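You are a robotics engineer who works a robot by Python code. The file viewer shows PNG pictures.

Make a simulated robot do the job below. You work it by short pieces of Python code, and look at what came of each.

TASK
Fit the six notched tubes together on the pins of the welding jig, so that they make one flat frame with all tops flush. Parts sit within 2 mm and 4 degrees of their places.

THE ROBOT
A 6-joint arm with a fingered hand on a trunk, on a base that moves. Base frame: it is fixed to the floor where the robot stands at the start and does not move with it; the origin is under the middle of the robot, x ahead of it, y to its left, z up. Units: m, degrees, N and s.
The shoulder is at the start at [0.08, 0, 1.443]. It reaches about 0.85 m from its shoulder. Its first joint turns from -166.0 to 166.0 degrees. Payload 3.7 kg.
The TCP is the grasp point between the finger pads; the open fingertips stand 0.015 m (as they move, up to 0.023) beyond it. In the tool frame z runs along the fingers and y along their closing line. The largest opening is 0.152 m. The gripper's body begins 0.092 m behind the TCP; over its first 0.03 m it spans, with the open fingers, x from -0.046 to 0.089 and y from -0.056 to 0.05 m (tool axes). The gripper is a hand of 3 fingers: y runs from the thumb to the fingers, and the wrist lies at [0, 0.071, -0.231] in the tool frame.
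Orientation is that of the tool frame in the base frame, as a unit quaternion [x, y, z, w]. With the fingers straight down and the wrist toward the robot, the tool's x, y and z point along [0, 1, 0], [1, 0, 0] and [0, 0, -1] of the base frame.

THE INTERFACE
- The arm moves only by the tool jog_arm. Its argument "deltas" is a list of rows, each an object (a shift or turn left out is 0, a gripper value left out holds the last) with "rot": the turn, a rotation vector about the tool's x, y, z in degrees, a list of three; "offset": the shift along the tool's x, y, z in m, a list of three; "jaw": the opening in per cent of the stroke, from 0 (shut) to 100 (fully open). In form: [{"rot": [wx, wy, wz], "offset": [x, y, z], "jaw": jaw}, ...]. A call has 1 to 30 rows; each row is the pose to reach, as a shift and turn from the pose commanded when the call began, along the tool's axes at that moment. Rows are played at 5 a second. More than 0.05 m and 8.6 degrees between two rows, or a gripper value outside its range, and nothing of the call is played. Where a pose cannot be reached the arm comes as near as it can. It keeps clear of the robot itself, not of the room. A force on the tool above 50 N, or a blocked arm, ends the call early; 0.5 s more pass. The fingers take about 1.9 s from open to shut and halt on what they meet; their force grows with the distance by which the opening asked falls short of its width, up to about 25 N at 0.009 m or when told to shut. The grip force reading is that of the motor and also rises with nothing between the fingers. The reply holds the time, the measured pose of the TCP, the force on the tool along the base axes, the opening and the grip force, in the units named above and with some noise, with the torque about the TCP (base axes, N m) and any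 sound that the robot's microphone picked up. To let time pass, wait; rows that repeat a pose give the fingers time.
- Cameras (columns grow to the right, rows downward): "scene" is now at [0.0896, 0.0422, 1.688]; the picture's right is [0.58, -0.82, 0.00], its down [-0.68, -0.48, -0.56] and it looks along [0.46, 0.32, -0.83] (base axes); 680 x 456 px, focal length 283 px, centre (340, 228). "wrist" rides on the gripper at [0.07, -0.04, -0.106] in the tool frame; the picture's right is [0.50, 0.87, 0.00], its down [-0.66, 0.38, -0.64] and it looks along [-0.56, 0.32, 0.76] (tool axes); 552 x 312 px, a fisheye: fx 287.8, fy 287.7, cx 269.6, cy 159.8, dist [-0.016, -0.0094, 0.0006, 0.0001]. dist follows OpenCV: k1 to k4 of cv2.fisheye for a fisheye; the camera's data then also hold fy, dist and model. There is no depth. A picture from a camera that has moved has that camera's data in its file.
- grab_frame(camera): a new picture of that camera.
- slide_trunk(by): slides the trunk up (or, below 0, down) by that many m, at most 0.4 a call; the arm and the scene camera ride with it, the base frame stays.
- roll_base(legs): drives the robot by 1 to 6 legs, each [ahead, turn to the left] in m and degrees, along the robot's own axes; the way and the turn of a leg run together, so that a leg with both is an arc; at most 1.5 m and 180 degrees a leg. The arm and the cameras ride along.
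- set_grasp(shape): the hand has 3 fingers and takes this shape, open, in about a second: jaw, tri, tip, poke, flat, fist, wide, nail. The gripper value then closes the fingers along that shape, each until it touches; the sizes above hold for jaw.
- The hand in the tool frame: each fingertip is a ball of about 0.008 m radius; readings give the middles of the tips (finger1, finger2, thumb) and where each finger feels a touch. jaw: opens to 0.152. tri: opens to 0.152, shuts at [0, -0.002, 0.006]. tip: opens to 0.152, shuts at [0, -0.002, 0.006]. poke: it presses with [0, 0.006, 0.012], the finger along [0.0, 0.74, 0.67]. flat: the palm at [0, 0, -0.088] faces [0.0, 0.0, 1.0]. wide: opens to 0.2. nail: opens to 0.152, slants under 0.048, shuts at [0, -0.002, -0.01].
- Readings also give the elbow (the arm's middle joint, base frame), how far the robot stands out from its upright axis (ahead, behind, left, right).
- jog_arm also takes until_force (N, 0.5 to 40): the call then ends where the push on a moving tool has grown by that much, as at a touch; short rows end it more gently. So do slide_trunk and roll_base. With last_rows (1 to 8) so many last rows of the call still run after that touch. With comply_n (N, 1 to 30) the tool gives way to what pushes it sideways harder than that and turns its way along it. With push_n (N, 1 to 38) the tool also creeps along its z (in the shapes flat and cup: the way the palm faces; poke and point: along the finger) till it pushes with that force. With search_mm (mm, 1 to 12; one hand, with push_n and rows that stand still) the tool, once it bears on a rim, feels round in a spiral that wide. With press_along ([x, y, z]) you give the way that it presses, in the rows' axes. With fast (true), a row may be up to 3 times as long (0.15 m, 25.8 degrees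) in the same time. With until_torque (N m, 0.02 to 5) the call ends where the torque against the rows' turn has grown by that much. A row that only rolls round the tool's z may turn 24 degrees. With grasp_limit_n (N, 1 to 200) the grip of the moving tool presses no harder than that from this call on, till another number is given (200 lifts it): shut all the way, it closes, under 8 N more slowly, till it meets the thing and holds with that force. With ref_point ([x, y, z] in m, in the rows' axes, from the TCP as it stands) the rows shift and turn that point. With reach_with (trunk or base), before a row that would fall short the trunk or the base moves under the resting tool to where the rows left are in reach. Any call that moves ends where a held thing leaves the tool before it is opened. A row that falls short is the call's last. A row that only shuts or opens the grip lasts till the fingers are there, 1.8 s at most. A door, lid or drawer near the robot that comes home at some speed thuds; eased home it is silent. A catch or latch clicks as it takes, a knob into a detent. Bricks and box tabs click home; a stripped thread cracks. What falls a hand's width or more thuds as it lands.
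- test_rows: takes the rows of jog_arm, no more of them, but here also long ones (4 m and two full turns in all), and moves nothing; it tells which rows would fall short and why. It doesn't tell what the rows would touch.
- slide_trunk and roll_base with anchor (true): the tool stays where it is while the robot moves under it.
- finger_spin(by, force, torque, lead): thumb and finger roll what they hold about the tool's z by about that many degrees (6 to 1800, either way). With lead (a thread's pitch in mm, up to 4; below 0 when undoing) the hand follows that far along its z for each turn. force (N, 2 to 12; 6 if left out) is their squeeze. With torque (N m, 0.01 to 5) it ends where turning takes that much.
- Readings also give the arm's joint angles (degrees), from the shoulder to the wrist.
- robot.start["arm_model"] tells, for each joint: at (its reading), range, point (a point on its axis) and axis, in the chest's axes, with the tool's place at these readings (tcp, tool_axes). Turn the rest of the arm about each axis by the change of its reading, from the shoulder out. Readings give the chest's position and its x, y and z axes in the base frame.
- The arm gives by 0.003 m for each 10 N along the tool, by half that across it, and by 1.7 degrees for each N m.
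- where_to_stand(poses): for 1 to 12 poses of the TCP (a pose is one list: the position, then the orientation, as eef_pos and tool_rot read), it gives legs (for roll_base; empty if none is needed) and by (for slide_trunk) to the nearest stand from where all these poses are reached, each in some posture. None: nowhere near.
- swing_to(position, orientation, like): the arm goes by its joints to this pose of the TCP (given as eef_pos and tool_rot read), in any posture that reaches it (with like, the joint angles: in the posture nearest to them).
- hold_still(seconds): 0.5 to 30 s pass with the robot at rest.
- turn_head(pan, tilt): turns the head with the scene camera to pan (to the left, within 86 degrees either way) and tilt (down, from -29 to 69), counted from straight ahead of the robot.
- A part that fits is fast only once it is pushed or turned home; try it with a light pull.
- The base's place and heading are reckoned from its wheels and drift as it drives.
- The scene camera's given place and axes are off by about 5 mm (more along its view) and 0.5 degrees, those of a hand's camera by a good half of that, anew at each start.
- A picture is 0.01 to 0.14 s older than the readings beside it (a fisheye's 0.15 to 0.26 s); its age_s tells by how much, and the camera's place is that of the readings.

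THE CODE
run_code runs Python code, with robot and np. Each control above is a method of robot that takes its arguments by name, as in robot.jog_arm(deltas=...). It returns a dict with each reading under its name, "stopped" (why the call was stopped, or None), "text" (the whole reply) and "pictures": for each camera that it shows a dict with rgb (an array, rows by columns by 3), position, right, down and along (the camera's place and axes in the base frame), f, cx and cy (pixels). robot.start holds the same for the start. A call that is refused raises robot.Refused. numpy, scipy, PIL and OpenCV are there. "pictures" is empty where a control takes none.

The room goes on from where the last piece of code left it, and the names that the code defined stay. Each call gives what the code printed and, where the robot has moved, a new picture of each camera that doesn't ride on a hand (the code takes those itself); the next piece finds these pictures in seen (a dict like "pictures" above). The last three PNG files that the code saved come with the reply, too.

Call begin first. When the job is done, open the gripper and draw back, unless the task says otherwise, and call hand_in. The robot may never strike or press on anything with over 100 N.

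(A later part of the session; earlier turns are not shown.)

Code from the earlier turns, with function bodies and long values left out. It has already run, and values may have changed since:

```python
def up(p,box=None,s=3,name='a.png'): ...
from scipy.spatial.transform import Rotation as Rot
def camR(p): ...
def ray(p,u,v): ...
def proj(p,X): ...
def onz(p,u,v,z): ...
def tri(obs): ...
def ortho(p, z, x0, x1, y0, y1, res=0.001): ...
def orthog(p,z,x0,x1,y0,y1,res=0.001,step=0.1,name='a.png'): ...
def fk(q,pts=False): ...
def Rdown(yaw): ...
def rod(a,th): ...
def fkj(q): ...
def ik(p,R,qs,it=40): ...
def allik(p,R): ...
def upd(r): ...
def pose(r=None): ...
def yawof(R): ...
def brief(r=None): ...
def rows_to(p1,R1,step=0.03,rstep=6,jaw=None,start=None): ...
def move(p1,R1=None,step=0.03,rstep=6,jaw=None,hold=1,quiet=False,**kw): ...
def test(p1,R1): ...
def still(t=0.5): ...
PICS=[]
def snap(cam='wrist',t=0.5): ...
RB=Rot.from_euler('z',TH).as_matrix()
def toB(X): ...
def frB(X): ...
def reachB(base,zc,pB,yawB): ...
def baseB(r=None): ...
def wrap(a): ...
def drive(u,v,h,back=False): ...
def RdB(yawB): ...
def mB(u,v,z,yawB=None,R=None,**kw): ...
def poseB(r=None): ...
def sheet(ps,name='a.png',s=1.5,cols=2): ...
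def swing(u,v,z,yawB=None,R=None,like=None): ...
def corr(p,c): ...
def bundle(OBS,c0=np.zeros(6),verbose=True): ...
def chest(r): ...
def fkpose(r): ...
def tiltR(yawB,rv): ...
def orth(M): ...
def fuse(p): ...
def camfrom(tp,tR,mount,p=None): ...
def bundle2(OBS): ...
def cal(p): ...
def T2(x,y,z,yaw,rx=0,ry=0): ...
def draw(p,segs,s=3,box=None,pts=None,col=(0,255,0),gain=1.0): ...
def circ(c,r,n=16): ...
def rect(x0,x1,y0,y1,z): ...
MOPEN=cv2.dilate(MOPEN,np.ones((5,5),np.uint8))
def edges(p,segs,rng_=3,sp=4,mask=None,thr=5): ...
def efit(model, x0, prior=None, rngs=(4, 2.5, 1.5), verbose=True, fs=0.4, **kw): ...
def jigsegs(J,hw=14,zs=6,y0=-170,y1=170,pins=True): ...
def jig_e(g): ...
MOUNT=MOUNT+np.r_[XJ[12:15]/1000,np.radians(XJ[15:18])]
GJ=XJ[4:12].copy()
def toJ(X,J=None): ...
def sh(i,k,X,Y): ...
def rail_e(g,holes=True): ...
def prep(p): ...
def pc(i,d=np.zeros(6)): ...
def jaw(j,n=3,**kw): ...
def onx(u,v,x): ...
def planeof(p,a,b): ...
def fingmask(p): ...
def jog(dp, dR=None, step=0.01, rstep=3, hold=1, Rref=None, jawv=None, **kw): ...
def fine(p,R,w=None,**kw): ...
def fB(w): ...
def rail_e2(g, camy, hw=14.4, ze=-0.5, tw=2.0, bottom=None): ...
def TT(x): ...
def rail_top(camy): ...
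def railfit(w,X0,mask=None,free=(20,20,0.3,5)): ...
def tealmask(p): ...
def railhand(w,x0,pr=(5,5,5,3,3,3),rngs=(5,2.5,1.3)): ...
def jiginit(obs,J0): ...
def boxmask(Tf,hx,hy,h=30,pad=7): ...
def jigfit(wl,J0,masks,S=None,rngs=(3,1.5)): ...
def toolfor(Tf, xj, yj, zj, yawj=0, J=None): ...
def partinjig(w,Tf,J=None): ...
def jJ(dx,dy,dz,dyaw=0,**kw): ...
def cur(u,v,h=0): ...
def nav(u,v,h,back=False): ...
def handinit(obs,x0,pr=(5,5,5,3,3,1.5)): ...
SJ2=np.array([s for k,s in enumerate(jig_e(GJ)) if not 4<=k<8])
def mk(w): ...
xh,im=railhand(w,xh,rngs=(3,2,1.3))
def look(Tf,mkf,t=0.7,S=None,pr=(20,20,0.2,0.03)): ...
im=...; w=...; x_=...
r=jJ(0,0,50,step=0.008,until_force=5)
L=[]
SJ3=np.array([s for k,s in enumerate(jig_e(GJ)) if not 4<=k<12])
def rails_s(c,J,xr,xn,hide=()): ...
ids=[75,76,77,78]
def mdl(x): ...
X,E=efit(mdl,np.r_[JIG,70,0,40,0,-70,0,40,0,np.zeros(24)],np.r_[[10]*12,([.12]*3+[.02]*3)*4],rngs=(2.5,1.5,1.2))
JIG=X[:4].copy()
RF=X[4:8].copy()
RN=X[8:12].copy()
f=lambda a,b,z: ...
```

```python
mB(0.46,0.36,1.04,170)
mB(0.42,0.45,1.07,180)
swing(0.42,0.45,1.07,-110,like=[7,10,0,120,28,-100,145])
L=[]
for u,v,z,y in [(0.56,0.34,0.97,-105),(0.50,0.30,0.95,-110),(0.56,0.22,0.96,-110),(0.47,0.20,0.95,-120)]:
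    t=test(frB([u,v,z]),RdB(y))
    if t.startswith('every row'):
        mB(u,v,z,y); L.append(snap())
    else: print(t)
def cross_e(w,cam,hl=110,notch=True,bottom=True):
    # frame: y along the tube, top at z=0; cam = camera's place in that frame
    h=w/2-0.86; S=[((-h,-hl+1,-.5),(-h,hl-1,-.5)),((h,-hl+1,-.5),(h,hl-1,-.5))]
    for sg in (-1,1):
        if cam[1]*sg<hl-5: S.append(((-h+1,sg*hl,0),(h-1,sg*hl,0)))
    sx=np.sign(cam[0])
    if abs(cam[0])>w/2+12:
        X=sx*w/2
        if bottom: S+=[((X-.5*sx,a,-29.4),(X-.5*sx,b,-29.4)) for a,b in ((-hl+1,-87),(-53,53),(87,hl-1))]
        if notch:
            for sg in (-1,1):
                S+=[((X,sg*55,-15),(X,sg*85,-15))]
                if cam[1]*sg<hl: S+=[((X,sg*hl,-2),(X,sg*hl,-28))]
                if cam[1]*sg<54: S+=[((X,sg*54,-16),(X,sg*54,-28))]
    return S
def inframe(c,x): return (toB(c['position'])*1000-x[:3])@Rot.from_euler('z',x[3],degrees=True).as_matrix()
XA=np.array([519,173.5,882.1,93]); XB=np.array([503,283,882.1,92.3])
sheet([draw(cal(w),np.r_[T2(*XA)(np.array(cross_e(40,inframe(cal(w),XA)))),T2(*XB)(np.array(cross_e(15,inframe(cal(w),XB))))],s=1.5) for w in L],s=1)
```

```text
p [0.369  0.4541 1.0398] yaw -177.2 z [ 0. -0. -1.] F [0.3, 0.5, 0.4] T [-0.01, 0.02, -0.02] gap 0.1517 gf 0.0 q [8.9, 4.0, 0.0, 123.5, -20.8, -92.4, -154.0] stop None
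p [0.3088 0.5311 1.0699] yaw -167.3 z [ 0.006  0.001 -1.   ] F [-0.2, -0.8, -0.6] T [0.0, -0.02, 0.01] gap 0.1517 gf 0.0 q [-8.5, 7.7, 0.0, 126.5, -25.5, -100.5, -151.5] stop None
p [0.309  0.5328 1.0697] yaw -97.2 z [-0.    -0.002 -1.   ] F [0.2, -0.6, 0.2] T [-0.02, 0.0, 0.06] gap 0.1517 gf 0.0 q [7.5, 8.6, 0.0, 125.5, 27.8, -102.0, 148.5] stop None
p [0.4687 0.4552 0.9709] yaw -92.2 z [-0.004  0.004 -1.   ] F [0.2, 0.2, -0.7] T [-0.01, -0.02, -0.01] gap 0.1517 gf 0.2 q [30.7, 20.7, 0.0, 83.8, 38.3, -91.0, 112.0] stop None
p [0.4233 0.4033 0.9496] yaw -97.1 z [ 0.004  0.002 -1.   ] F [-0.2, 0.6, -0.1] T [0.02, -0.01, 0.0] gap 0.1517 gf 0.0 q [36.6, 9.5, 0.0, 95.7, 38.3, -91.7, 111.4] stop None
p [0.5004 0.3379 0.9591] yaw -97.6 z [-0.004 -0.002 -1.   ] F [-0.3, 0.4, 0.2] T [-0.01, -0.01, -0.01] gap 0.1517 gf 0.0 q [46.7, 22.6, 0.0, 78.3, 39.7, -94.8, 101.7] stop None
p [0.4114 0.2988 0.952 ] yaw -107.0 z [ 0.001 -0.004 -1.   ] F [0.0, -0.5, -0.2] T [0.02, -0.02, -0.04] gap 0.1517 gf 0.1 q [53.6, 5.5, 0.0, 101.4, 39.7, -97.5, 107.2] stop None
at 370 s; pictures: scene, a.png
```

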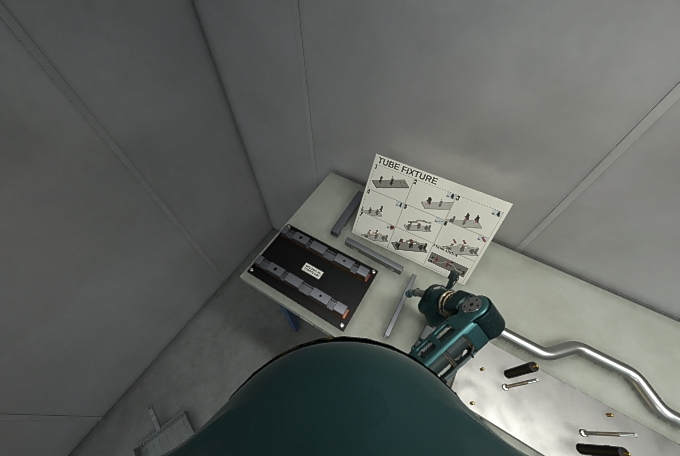

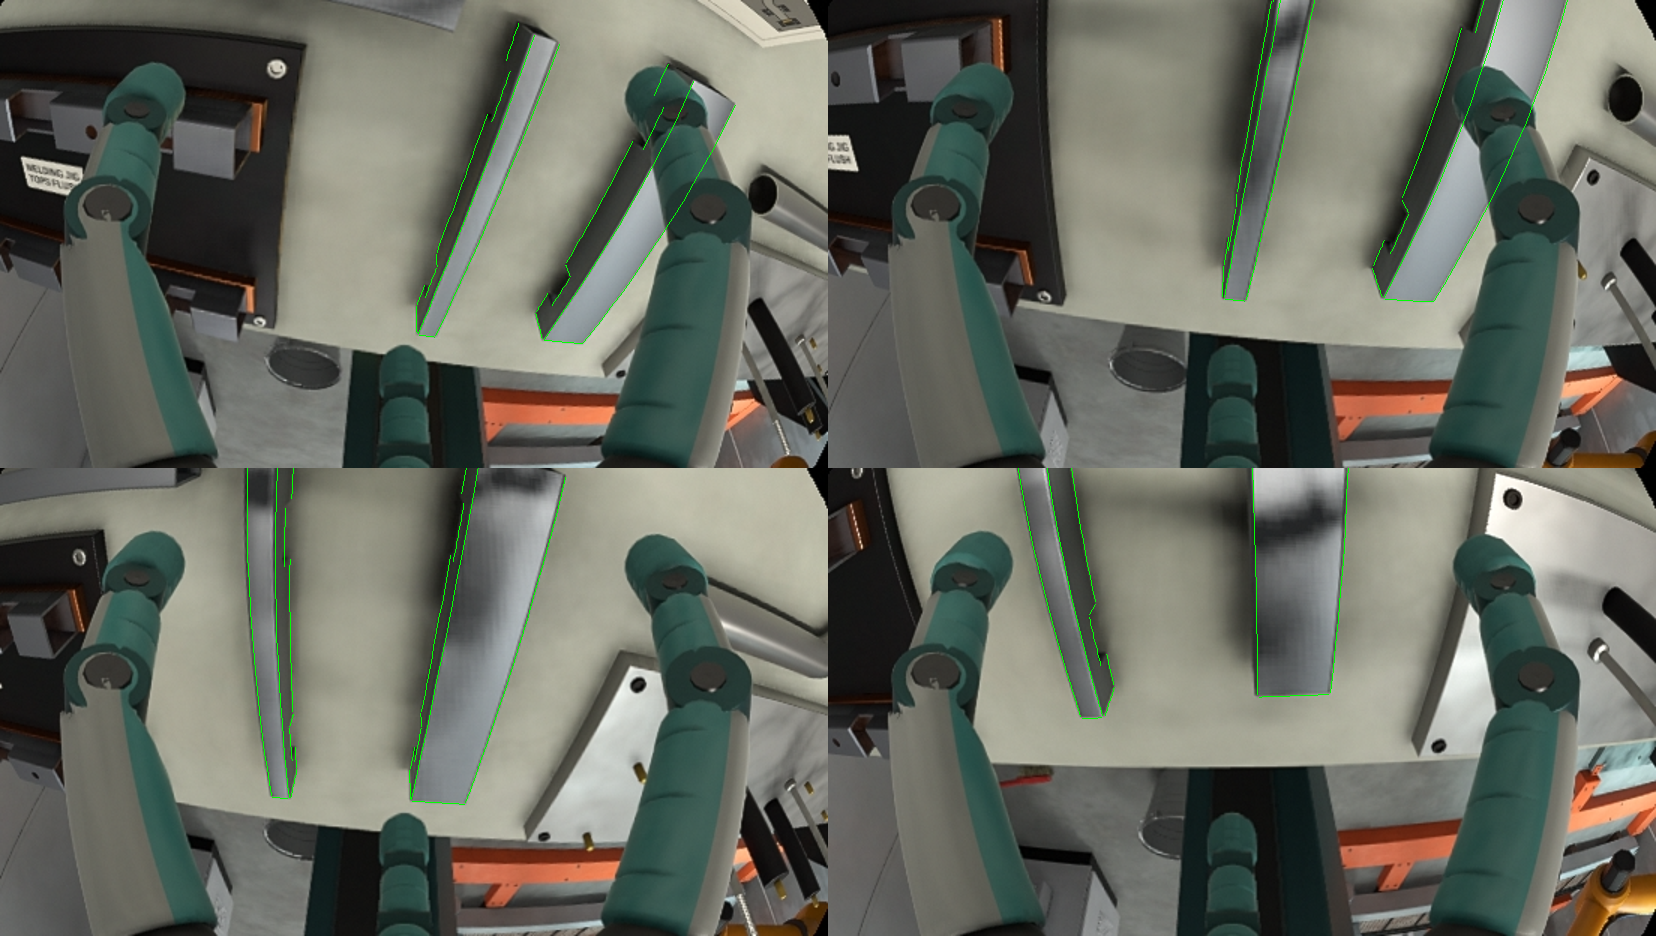

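```python
ids=[78]+[w['id'] for w in L]
CA={i:(inframe(pc(i),XA),inframe(pc(i),XB)) for i in ids}
def mdl(x):
    out=[]
    for k,i in enumerate(ids):
        c=pc(i,x[10+6*k:16+6*k]); ca,cb=CA[i]
        S=np.r_[T2(x[0],x[1],x[6],x[2])(np.array(cross_e(40,ca))*[x[7]/40,x[9]/110,1]),T2(x[3],x[4],x[6],x[5])(np.array(cross_e(15,cb))*[x[8]/15,x[9]/110,1])]
        out.append((c,S,MOPEN))
    return out
X,E=efit(mdl,np.r_[XA[[0,1,3]],XB[[0,1,3]],882.1,40,15,110,np.zeros(6*len(ids))],np.r_[[10]*10,([.12]*3+[.02]*3)*len(ids)],rngs=(2.5,1.5,1.2))
XA=np.r_[X[0],X[1],X[6],X[2]]; XB=np.r_[X[3],X[4],X[6],X[5]]
for z in (0.93,0.871):
    G=T2(*XA)([-11,0,0]); print(test(np.r_[G[:2],z],RdB(180+XA[3]))[:300])
```

```text
n 1394 mad 0.14 x [518.53 174.34  93.06 502.81 283.52  92.52 882.97  40.15  15.39 109.65  -0.     0.     0.87   0.  ] sd [0.25 0.13 0.03 0.24 0.12 0.03 0.29 0.07 0.05 0.18 0.14 0.15 0.28 0.03]
every row is in reach
fingertips at the last pose, as now bent (base frame): [[0.553, 0.254, 0.923], [0.412, 0.214, 0.922], [0.448, 0.357, 0.923]]
every row is in reach
fingertips at the last pose, as now bent (base frame): [[0.553, 0.255, 0.864], [0.412, 0.215, 0.863], [0.448, 0.357, 0.864]]
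at 370 s; pictures: scene
```

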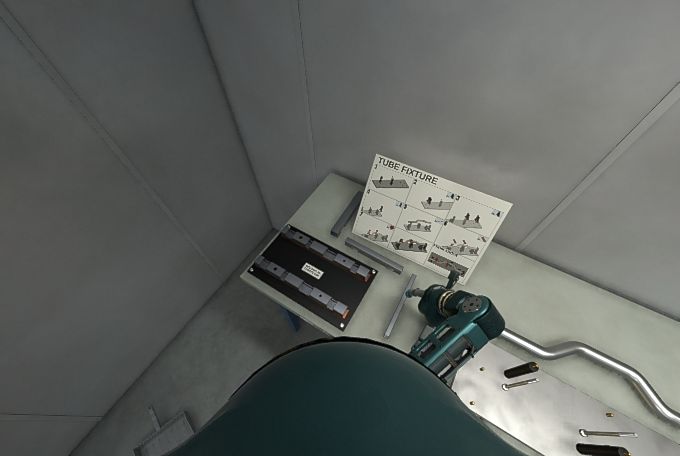

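```python
def crossfit(w,X0,wd,mask=None,pr=(20,20,0.15,5),rngs=(4,2,1.3)):
    prep(w); c=cal(w); m=fingmask(w) if mask is None else mask; S=np.array(cross_e(wd+.2,inframe(c,X0),hl=109.8))
    x,E=efit(lambda x:[(c,T2(*x)(S),m)],X0,pr,rngs=rngs)
    return x,draw(c,T2(*x)(S),s=3,pts=E[0][:,2:4])
def approach(X,wd,off,j,zg=0.8745,along=0):
    G=T2(*X)([off,along,0]); Rg=RdB(180+X[3])
    move(np.r_[G[:2],0.925],Rg,step=0.015,rstep=3,jaw=j,hold=3,quiet=True); w=snap()
    fine(np.r_[G[:2],0.903],Rg,w,step=0.006); w=snap(); x,im=crossfit(w,X,wd); print(fB(w),toB(G)*1000,w['r']['finger_gap'])
    if np.abs(x-X)[:2].max()<2.5 and abs(x[3]-X[3])<1:
        r=fine(np.r_[G[:2],zg],Rg,w,step=0.005,until_force=5); brief(r)
        w=snap(); print(fB(w)); x,im=crossfit(w,x,wd)
    else: print('NOT WHERE EXPECTED')
    im.save('a.png'); return x,w
XA[2]=882.6; XB[2]=882.6
xa,wa=approach(XA,40,-11,52)
```

```text
n 136 mad 0.11 x [517.85 173.56 880.51  92.93] sd [0.37 0.07 0.21 0.04]
[520.54 163.96 902.24 -87.06   0.15  -0.04] [519.1152839  163.35786855 882.6       ] 0.0781
p [0.4684 0.2752 0.8739] yaw -74.3 z [ 0.002 -0.002 -1.   ] F [-0.5, 0.0, 0.1] T [-0.01, 0.03, 0.0] gap 0.0781 gf 0.0 q [55.0, 25.1, 0.0, 55.6, 35.9, -98.6, 64.0] stop None
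[517.71 164.48 874.71 -86.99   0.14  -0.03]
n 128 mad 0.13 x [512.2  173.21 877.62  92.97] sd [0.4  0.07 0.18 0.04]
at 377 s; pictures: scene, a.png
```

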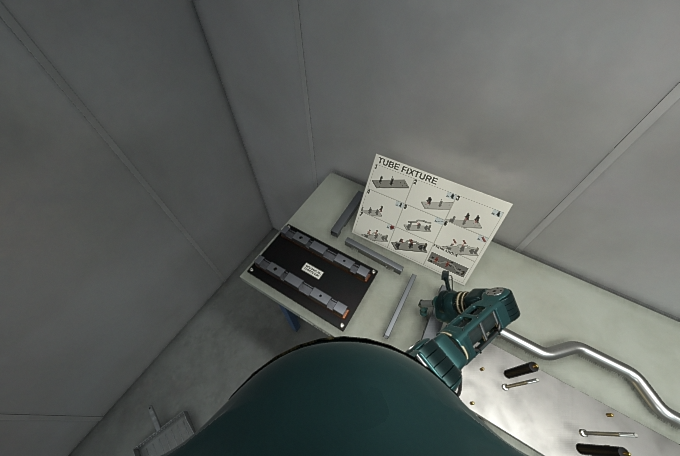

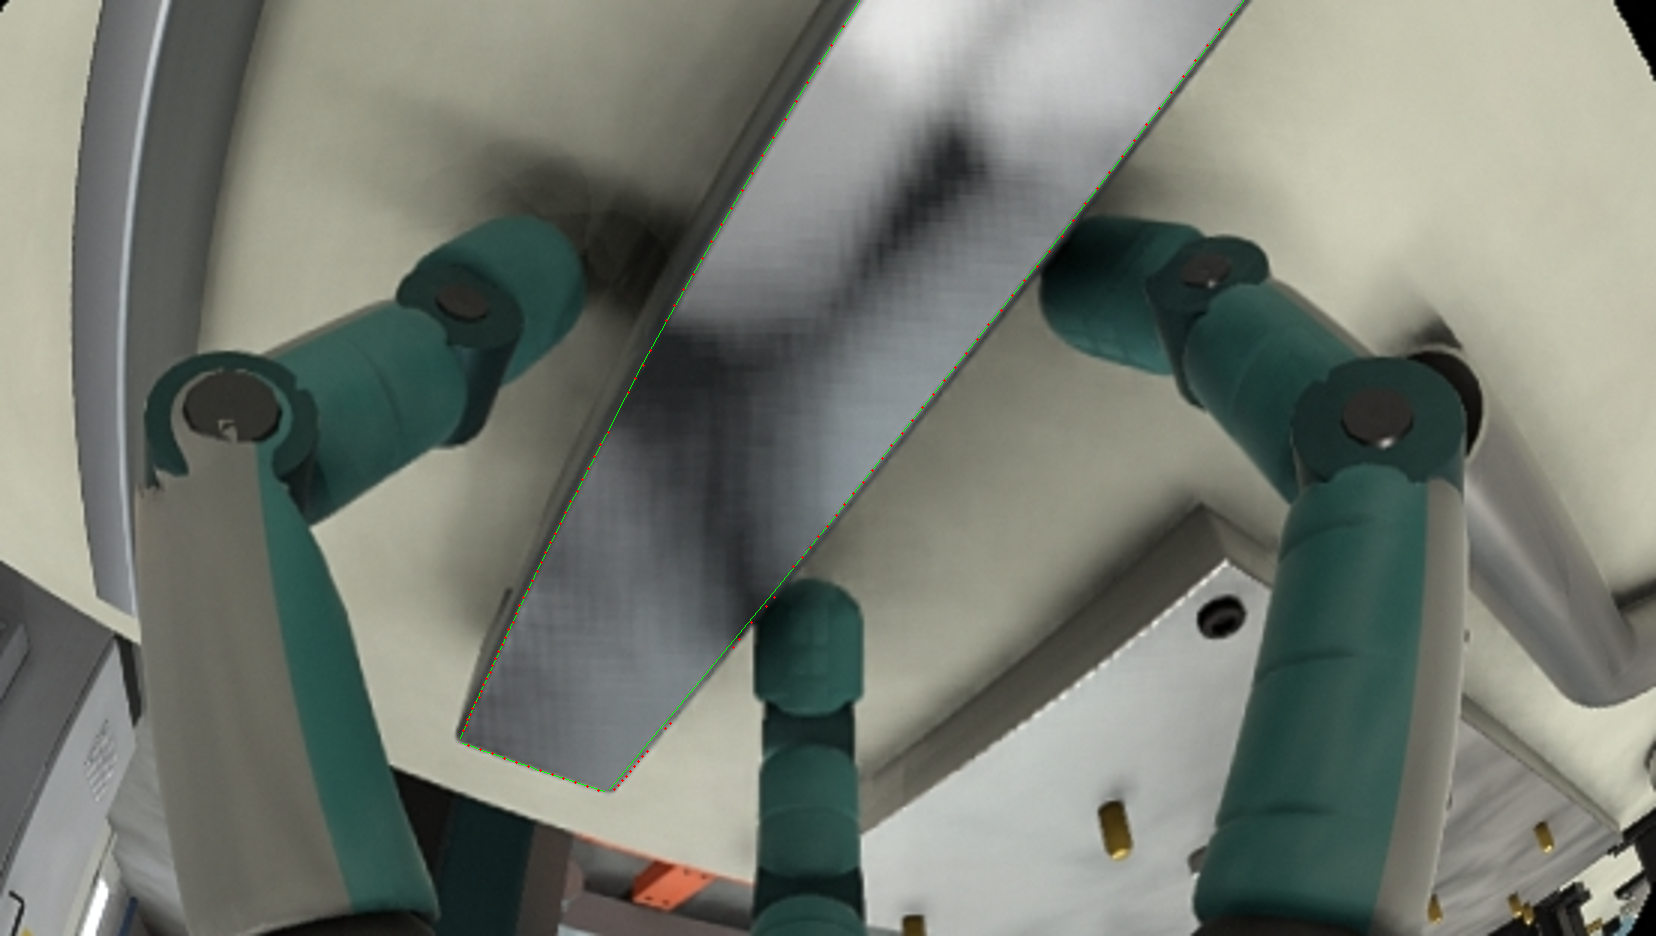

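```python
def crossfit(w,X0,wd,mask=None,rngs=(4,2,1.3)):
    prep(w); c=cal(w); m=fingmask(w) if mask is None else mask; S=np.array(cross_e(wd+.2,inframe(c,X0),hl=109.8))
    g=lambda x:T2(x[0],x[1],X0[2],x[2])(S*[x[3]/wd,1,1])
    x,E=efit(lambda x:[(c,g(x),m)],np.r_[X0[[0,1,3]],wd],(20,20,5,5),rngs=rngs)
    return np.r_[x[:2],X0[2],x[2]],draw(c,g(x),s=3,pts=E[0][:,2:4])
def inhand(w,X):
    tp,tR=fuse(w); Rw=RB@Rot.from_euler('z',X[3],degrees=True).as_matrix(); t=tR.T@(frB(X[:3]/1000)-tp)
    R=np.array([[0,-1,0],[-1,0,0],[0,0,-1.]])@tR.T@Rw
    return np.r_[t*1000,Rot.from_matrix(R).as_euler('ZXY',degrees=True)]
XA[2]=882.9
for k in (wa['id']-1,wa['id']): crossfit(PICS[k],XA,40)
print('in hand before',inhand(wa,XA).round(2))
def closesteps(j0,F=15):
    jaw(j0+5,2,grasp_limit_n=200); j=j0
    while j>=0:
        r=jaw(j,4); print(j,r['finger_gap'],r['grasp_force'],r['fingertips'])
        if r['grasp_force']>F: break
        j-=3 if r['grasp_force']<6 else 2
    print(r.get('touch')); return j
jg=closesteps(38)
wb=snap(); xb,im=crossfit(wb,XA,40,mask=tealmask(wb)); print('in hand after',inhand(wb,xb).round(2),fB(wb)); im.save('a.png')
```

```text
n 132 mad 0.12 x [521.23 174.32  92.93  39.24] sd [0.22 0.03 0.04 0.07]
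n 113 mad 0.13 x [521.66 174.85  92.98  38.92] sd [0.22 0.03 0.03 0.07]
in hand before [ 1.35 -9.8  -8.2   0.06  0.13 -0.04]
38 0.0576 0.0 [[0.033, 0.0187, 0.0059], [-0.0331, 0.0182, 0.0072], [-0.0001, -0.0386, 0.0069]]
35 0.0542 1.8 [[0.0279, 0.0155, 0.005], [-0.028, 0.0152, 0.0049], [-0.0006, -0.0359, 0.006]]
32 0.0513 8.0 [[0.0239, 0.0128, 0.0035], [-0.0233, 0.0131, 0.004], [-0.0002, -0.038, 0.0068]]
30 0.0513 15.5 [[0.0219, 0.0128, 0.0031], [-0.0224, 0.0123, 0.0039], [-0.0002, -0.038, 0.0068]]
[[0.0225, 0.0076, 0.0037], [-0.022, 0.0066, 0.0044], [-0.0004, -0.033, 0.0059]]
n 114 mad 0.14 x [520.59 177.12  92.88  39.47] sd [0.37 0.04 0.03 0.07]
in hand after [  3.55 -12.93  -8.2   -0.09   0.14   0.03] [517.74 164.02 874.69 -87.02   0.13   0.04]
at 384 s; pictures: scene, a.png
```

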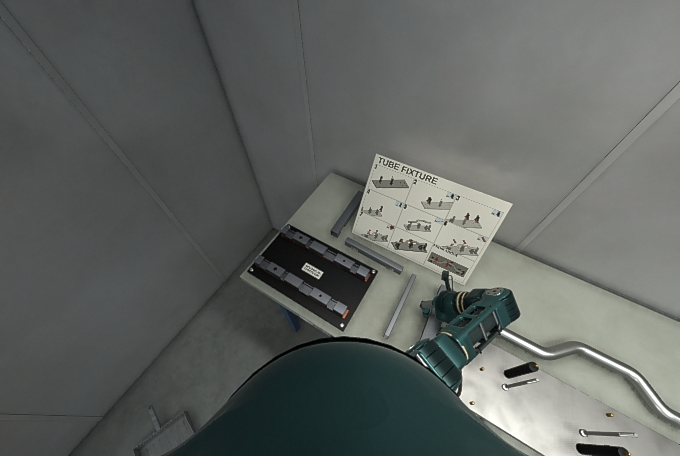

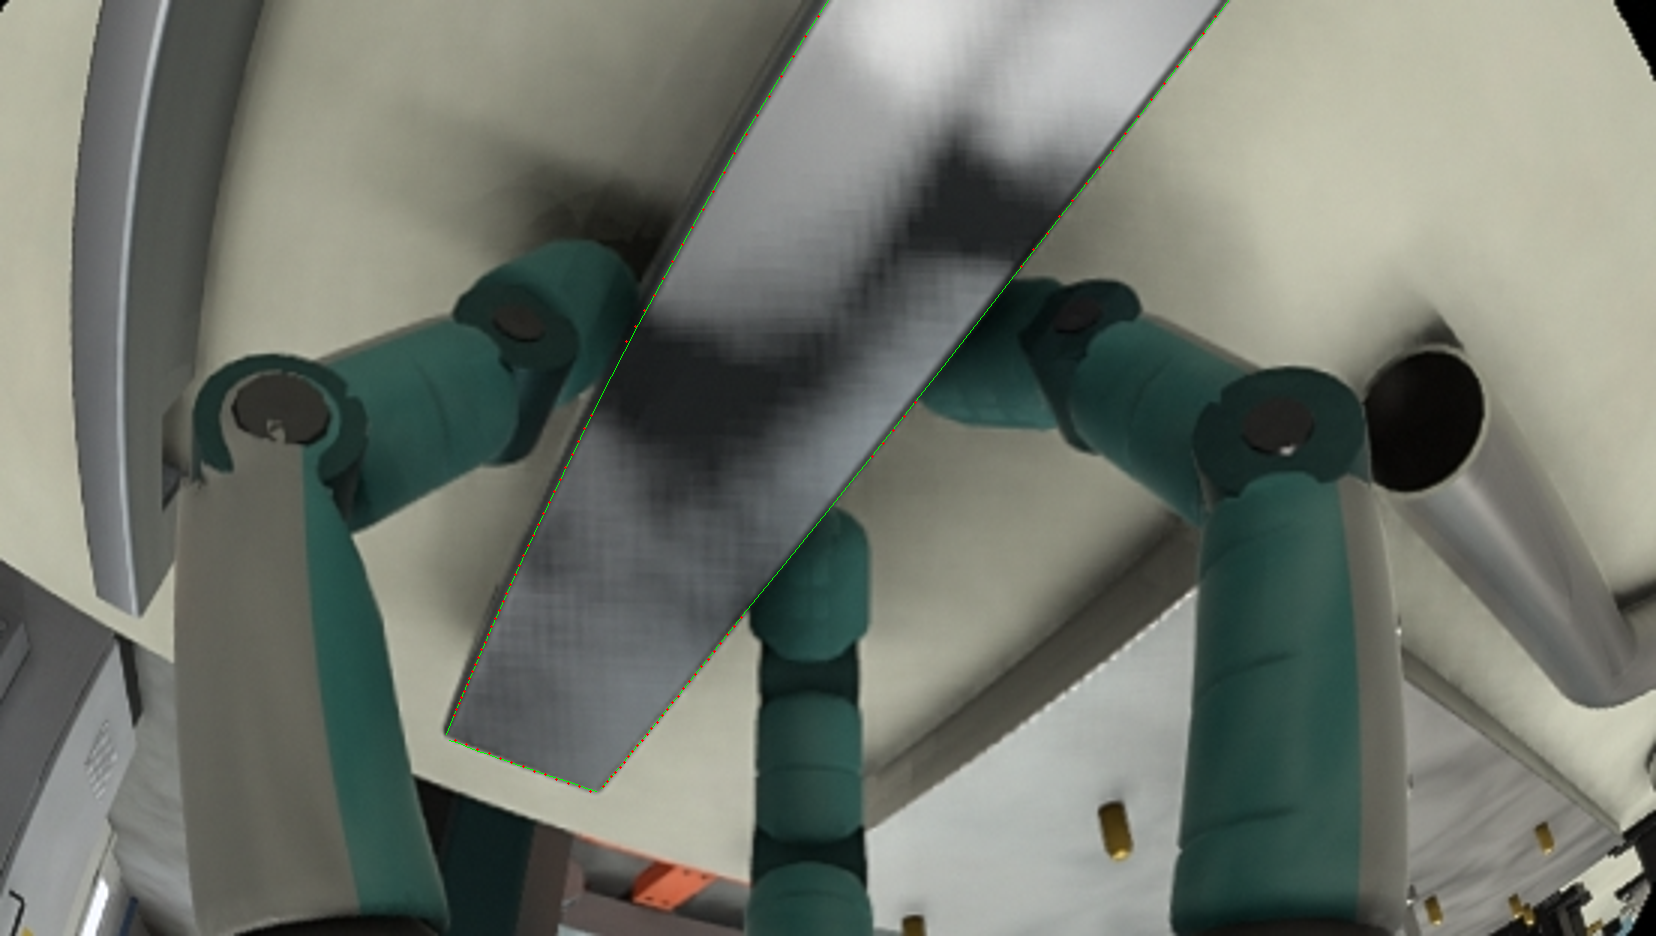

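```python
def crosshand(w,x0,wd,rngs=(3,2,1.3),verbose=True):
    prep(w); c=camfrom(np.zeros(3),np.eye(3),MOUNT,w); m=tealmask(w)
    cam=TT(x0).R.T@(c['position']-TT(x0).t)*1000
    S=np.array(cross_e(wd+.2,cam,hl=109.8,bottom=False,notch=False))
    def full(x): return np.array([x0[0]+np.radians(x[2]-x0[4])*14,x[0],x0[2],x[1],x[2],x0[5]])
    g=lambda x:TT(full(x))(S*[x[3]/wd,1,1])
    x,E=efit(lambda x:[(c,g(x),m)],np.r_[x0[1],x0[3],x0[4],wd],(20,20,20,5),rngs=rngs,thr=3,verbose=verbose)
    return full(x),draw(c,g(x),s=3,pts=E[0][:,2:4],gain=1.2)
xapp=inhand(wb,xb); DX=1.0-xapp[0]
crosshand(wb,xapp,40)
r=jog([0,0,0.03],step=0.004); w=snap(t=1); print(w['r']['mean force'],w['r']['wrist_torque'],w['r']['fingertips'],w['r']['grasp_force'])
xa,im=crosshand(w,xapp,40); im.save('a.png')
```

```text
n 109 mad 0.11 x [-12.93  -0.15   0.28  39.44] sd [0.03 0.05 0.1  0.07]
[0.21, 0.27, -3.7] [-0.06, -0.05, 0.0] [[0.022, 0.0134, 0.0032], [-0.022, 0.0123, 0.0043], [-0.0002, -0.038, 0.0068]] 15.1
n 119 mad 0.15 x [-13.28  -0.14   0.36  39.33] sd [0.03 0.04 0.09 0.06]
at 387 s; pictures: scene, a.png
```

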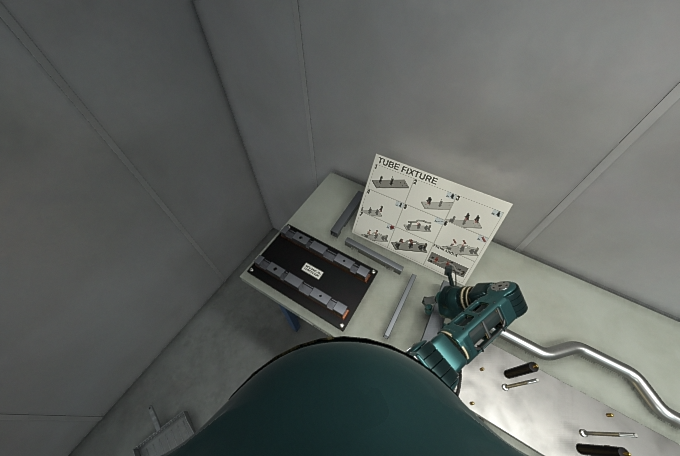

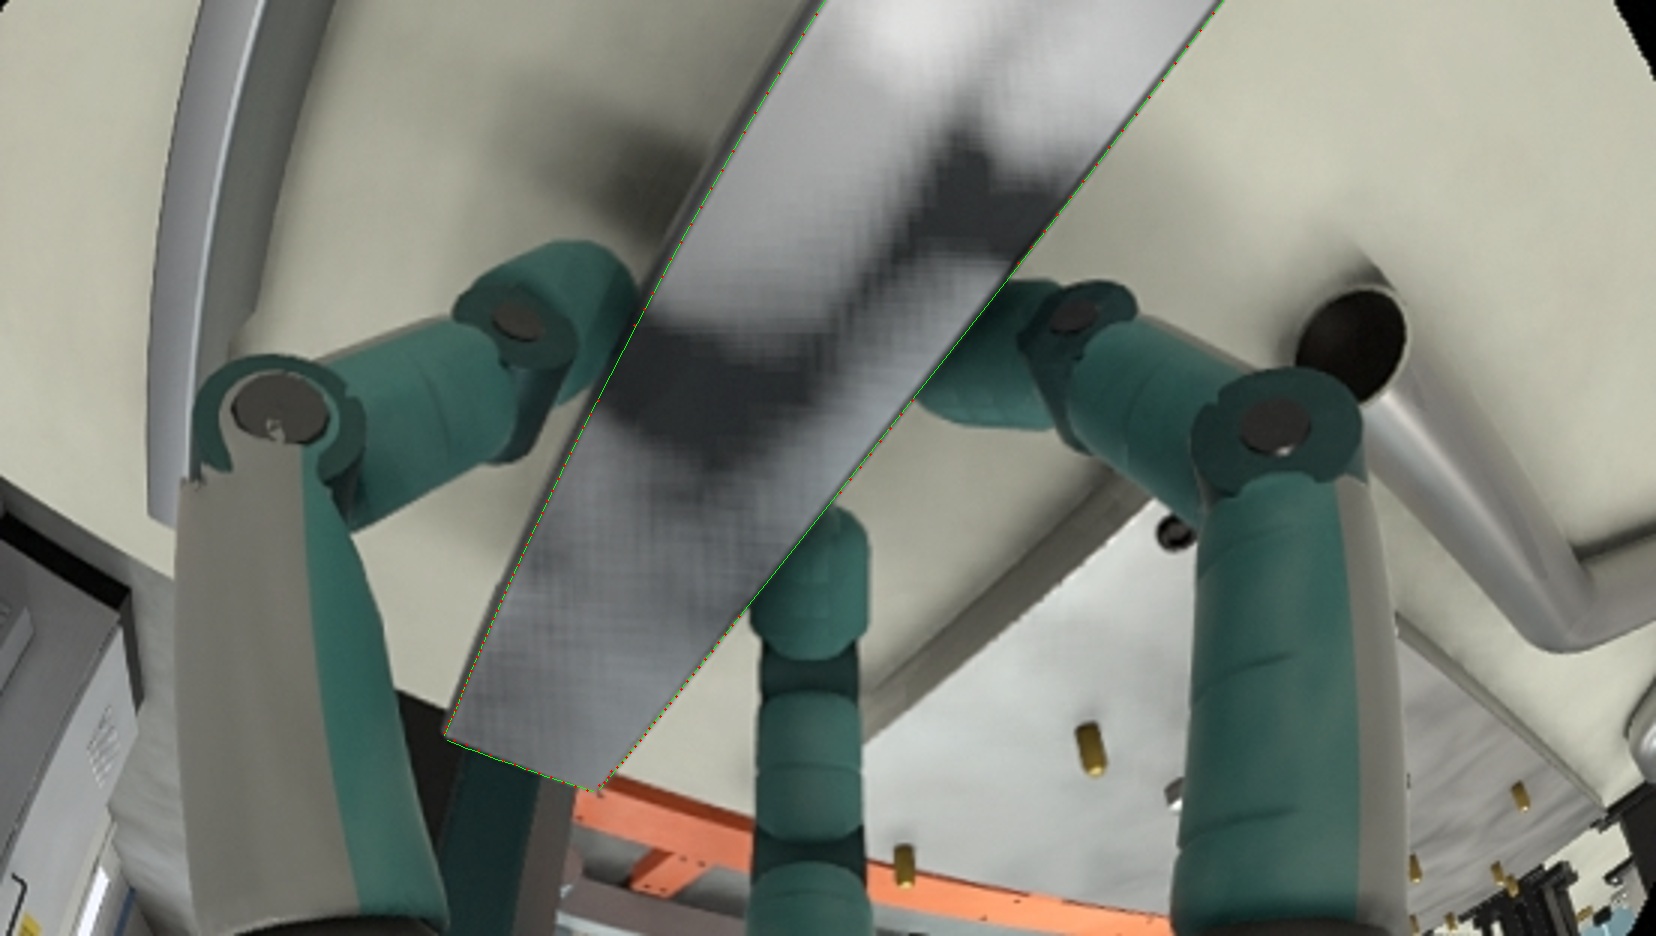

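```python
def true_hand(xa): return xa+np.array([DX,0,0,0,0,0])
NC={40:-30.83,15:54.4,20:-125.6,30:134.17}
b=poseB(); mB(b[0]-0.01,b[1]+0.03,0.955,-97,step=0.01,rstep=2)
p_,R_=toolfor(TT(true_hand(xa)),-0.3,NC[40]-0.75,100,yawj=90)
move(p_,R_,step=0.012,rstep=2); w1=snap(t=0.8)
p_,R_=toolfor(TT(true_hand(xa)),-0.3,NC[40]-0.75,78,yawj=90)
fine(p_,R_,w1,step=0.005); w=snap(t=0.8)
xa,im=crosshand(w,xapp,40)
WD=40
def mk(w): return fingmask(w)|boxmask(TT(xa),WD/2,110,pad=9)
def rails_x(c,J,xr,xn):
    cj=toJ(c['position'],J); S=[]
    for a in (xr,xn):
        o=toB(T2(*J)([a[0],a[1],a[2]]))*1000
        S+=list(T2(*o,J[3]+a[3])(np.array(rail_top(cj[1]))))
    return np.array(S)
def framefit(wl,extra=None,SJx=None,rails_free=False,verbose=True):
    SJx=SJ3 if SJx is None else SJx
    for w in wl: prep(w)
    cs=[cal(w) for w in wl]; ms=[mk(w) if extra is None else mk(w)|extra(c) for w,c in zip(wl,cs)]
    def m(x):
        J=x[:4]; a,b=(x[4:8],x[8:12]) if rails_free else (RF,RN)
        return [(c,np.r_[T2(*J)(SJx),rails_x(c,J,a,b)],k) for c,k in zip(cs,ms)]
    x0=np.r_[JIG,RF,RN] if rails_free else JIG
    x,E=efit(m,x0,[10]*len(x0),rngs=(3,1.8,1.3),verbose=verbose)
    return x,[draw(c,S,s=3,pts=e[:,2:4],gain=1.2) for (c,S,k),e in zip(m(x),E)]
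x,ims=framefit([w1,w],rails_free=True); Jw,ims=framefit([w])
print(partinjig(w,TT(true_hand(xa))),partinjig(w,TT(true_hand(xa)),Jw)); ims[0].save('a.png')
```

```text
p [0.4526 0.3015 0.9568] yaw -84.0 z [-0.002 -0.    -1.   ] F [-0.6, -0.2, -2.8] T [-0.08, 0.01, -0.02] gap 0.0513 gf 15.6 q [52.1, 17.4, 0.0, 85.9, 41.3, -108.5, 88.9] stop None
p [0.3224 0.6266 0.9544] yaw -76.2 z [ 0.003  0.004 -1.   ] F [0.3, -0.1, -3.4] T [-0.06, -0.01, 0.01] gap 0.0513 gf 15.3 q [-0.4, 15.5, 0.0, 88.2, 33.6, -81.3, 123.1] stop None
n 107 mad 0.15 x [-13.54  -0.13   0.38  39.32] sd [0.04 0.06 0.13 0.09]
n 439 mad 0.22 x [452.21 584.21 863.09   0.94  69.62   0.16  41.11   0.01 -69.14   0.02  41.77  -0.2 ] sd [0.08 0.09 0.1  0.04 0.38 0.47 0.46 0.2  0.2  0.17 0.2  0.06]
n 193 mad 0.18 x [451.52 584.09 863.02   1.04] sd [0.06 0.09 0.09 0.04]
[  0.25 -31.55  78.27  89.88   0.07   0.03] [  0.98 -30.72  78.46  89.82   0.07   0.03]
at 399 s; pictures: scene, a.png
```

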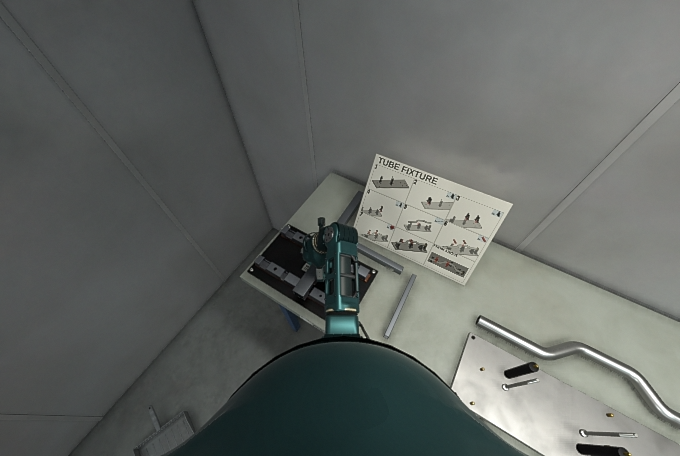

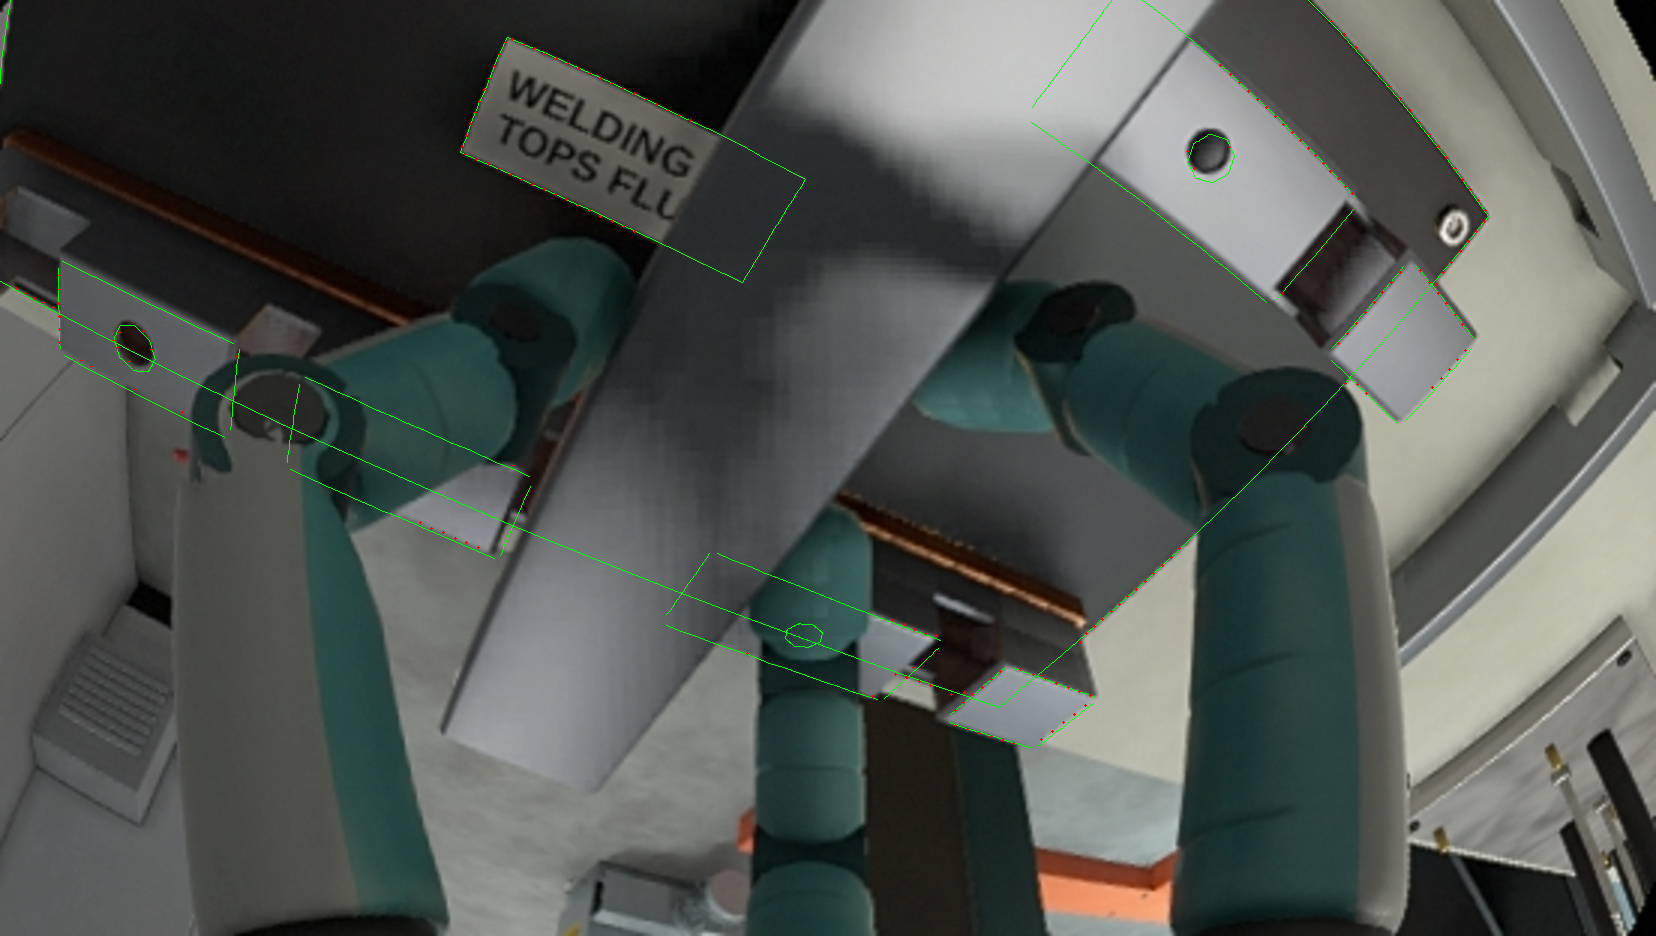

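```python
RF=np.array([69.6,-0.3,41.0,-0.1]); RN=np.array([-69.6,-0.2,41.2,-0.05]); JIG=np.array([452.0,584.3,863.1,0.98])
def look2(extra=None,t=0.7):
    global xa
    w=snap(t=t); xa,_=crosshand(w,xapp,WD,verbose=False); Jw,ims=framefit([w],extra,verbose=False); Tf=TT(true_hand(xa))
    a=partinjig(w,Tf,Jw); print('  part',a,'by arm',partinjig(w,Tf)[:4],'hand',xa[[1,3,4]].round(2),'F',w['r']['mean force'],'T',w['r']['wrist_torque']); ims[0].save('a.png'); return w,a
yt=NC[40]-0.25
r=jJ(-0.7,yt+30.72,-19.5,0.1,step=0.002,until_force=4); brief(r); w,a=look2()
if not r['stopped']:
    if abs(a[0])>0.6 or abs(a[1]-yt)>0.5:
        jJ(-a[0]*0.8,(yt-a[1])*0.8,0,step=0.001); w,a=look2()
    r=jJ(0,0,-9,step=0.001,until_force=4); brief(r); w,a=look2()
```

```text
p [0.3196 0.6257 0.9125] yaw -75.6 z [ 0.004 -0.001 -1.   ] F [-1.4, -0.7, -3.5] T [-0.03, 0.03, 0.0] gap 0.0514 gf 16.5 q [-0.4, 15.4, 0.0, 79.3, 34.7, -74.3, 117.6] stop None
  part [ -0.39 -31.32  58.44  90.24   0.35   0.07] by arm [ -0.57 -31.01  58.28  90.23] hand [-13.74  -0.3    0.66] F [-0.75, -0.05, -3.85] T [-0.06, 0.0, 0.01]
p [0.3211 0.6271 0.9087] yaw -75.6 z [ 0.004  0.001 -1.   ] F [0.0, 1.5, -3.4] T [-0.08, 0.04, -0.02] gap 0.0509 gf 15.8 q [-0.5, 15.5, 0.0, 78.3, 34.8, -73.5, 117.2] stop stopped in row 8: the force on the tool changed by as much as was asked; the commanded pose now lies on the row's line, as far along as the tool got
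  part [ -0.07 -30.54  54.27  90.33   1.54   0.02] by arm [ -0.11 -30.11  54.33  90.39] hand [-14.31  -0.18   1.76] F [-0.91, 0.77, -2.87] T [-0.04, 0.02, -0.01]
at 405 s; pictures: scene, a.png
```

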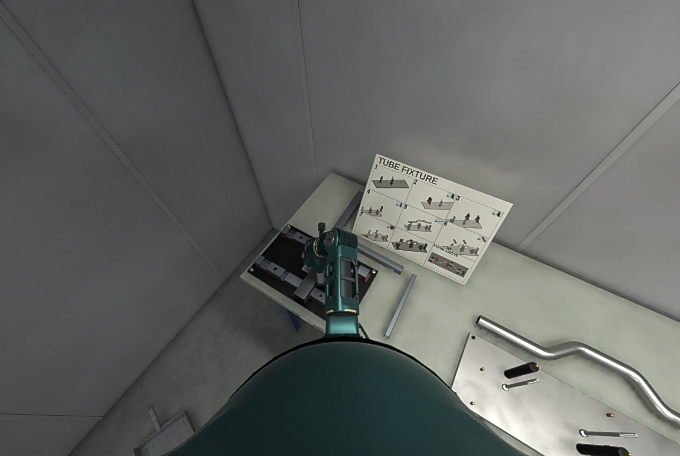

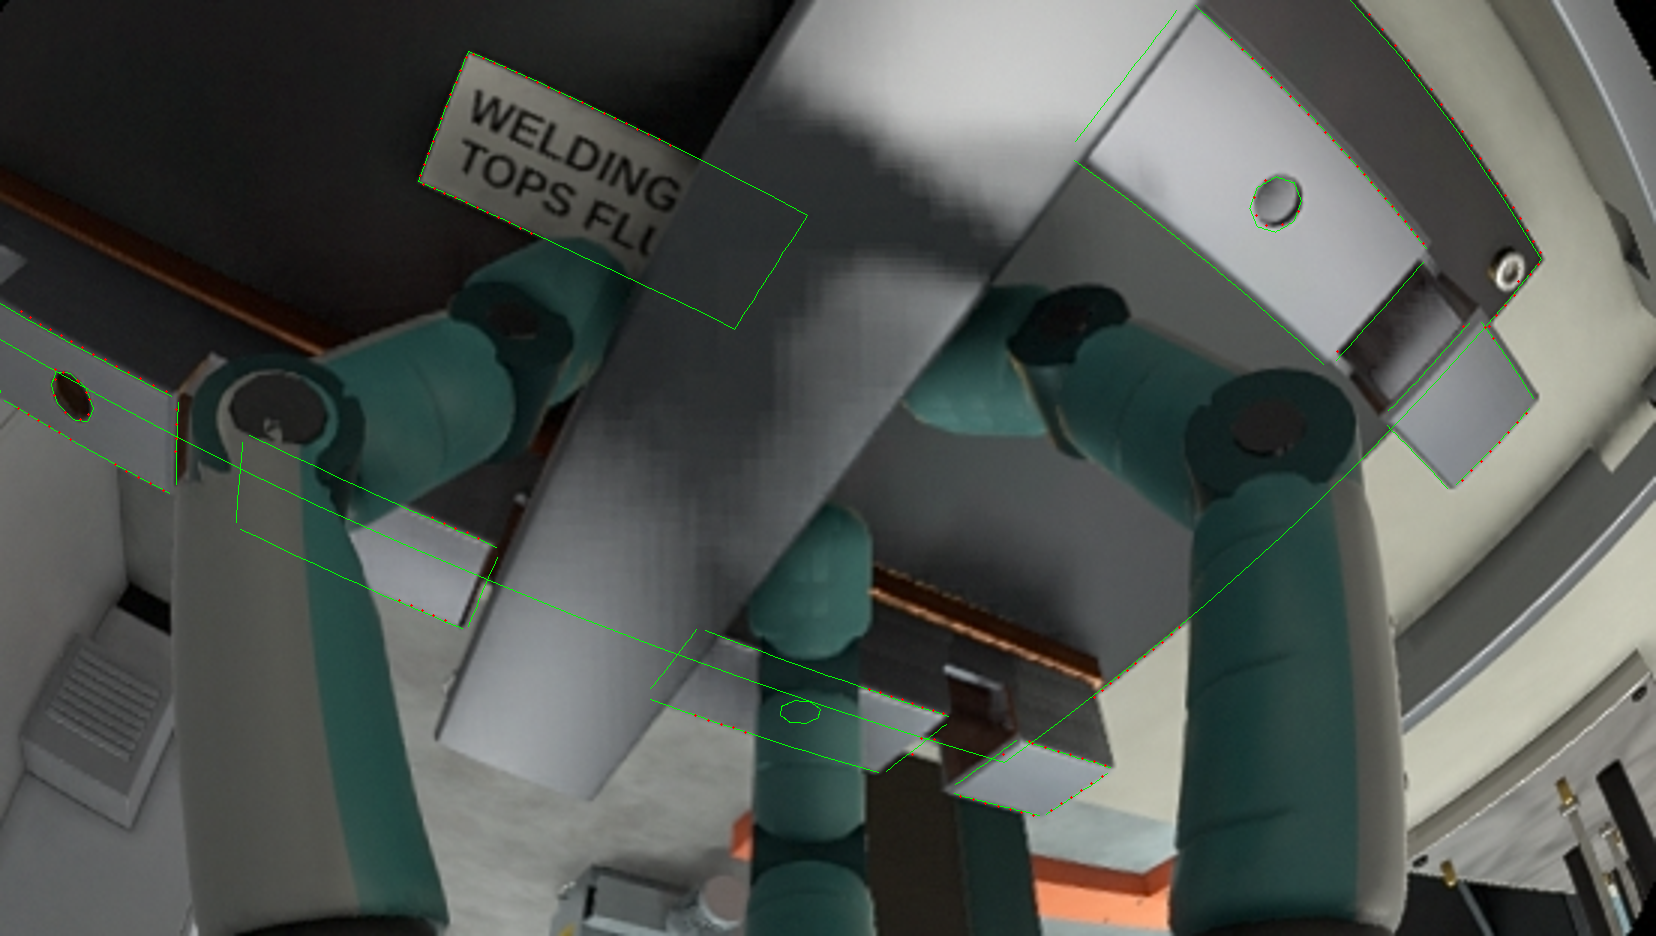

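```python
def lapview(w,wd,boxes,s=8,name='a.png'):
    c=cal(w); tp,tR=fuse(w); Tf=TT(true_hand(xa)); h=wd/2
    S=[((h,-110,-2),(h,110,-2)),((-h,-110,-2),(-h,110,-2)),((h,54,-15),(h,86,-15)),((h,54,-15),(h,54,-30)),((h,86,-15),(h,86,-30)),((h,86,-30),(h,110,-30)),((h,-54,-30),(h,54,-30)),((-h,110,0),(h,110,0))]
    S=Tf(np.array(S))@tR.T+tp
    ims=[]
    for b in boxes: ims+= [draw(c,[],s=s,box=b,gain=1.5),draw(c,S,s=s,box=b,gain=1.5)]
    sheet(ims,s=1,name=name)
lapview(w,40,[(120,150,250,275)],s=6.5)
```

```text
at 405 s; pictures: a.png
```

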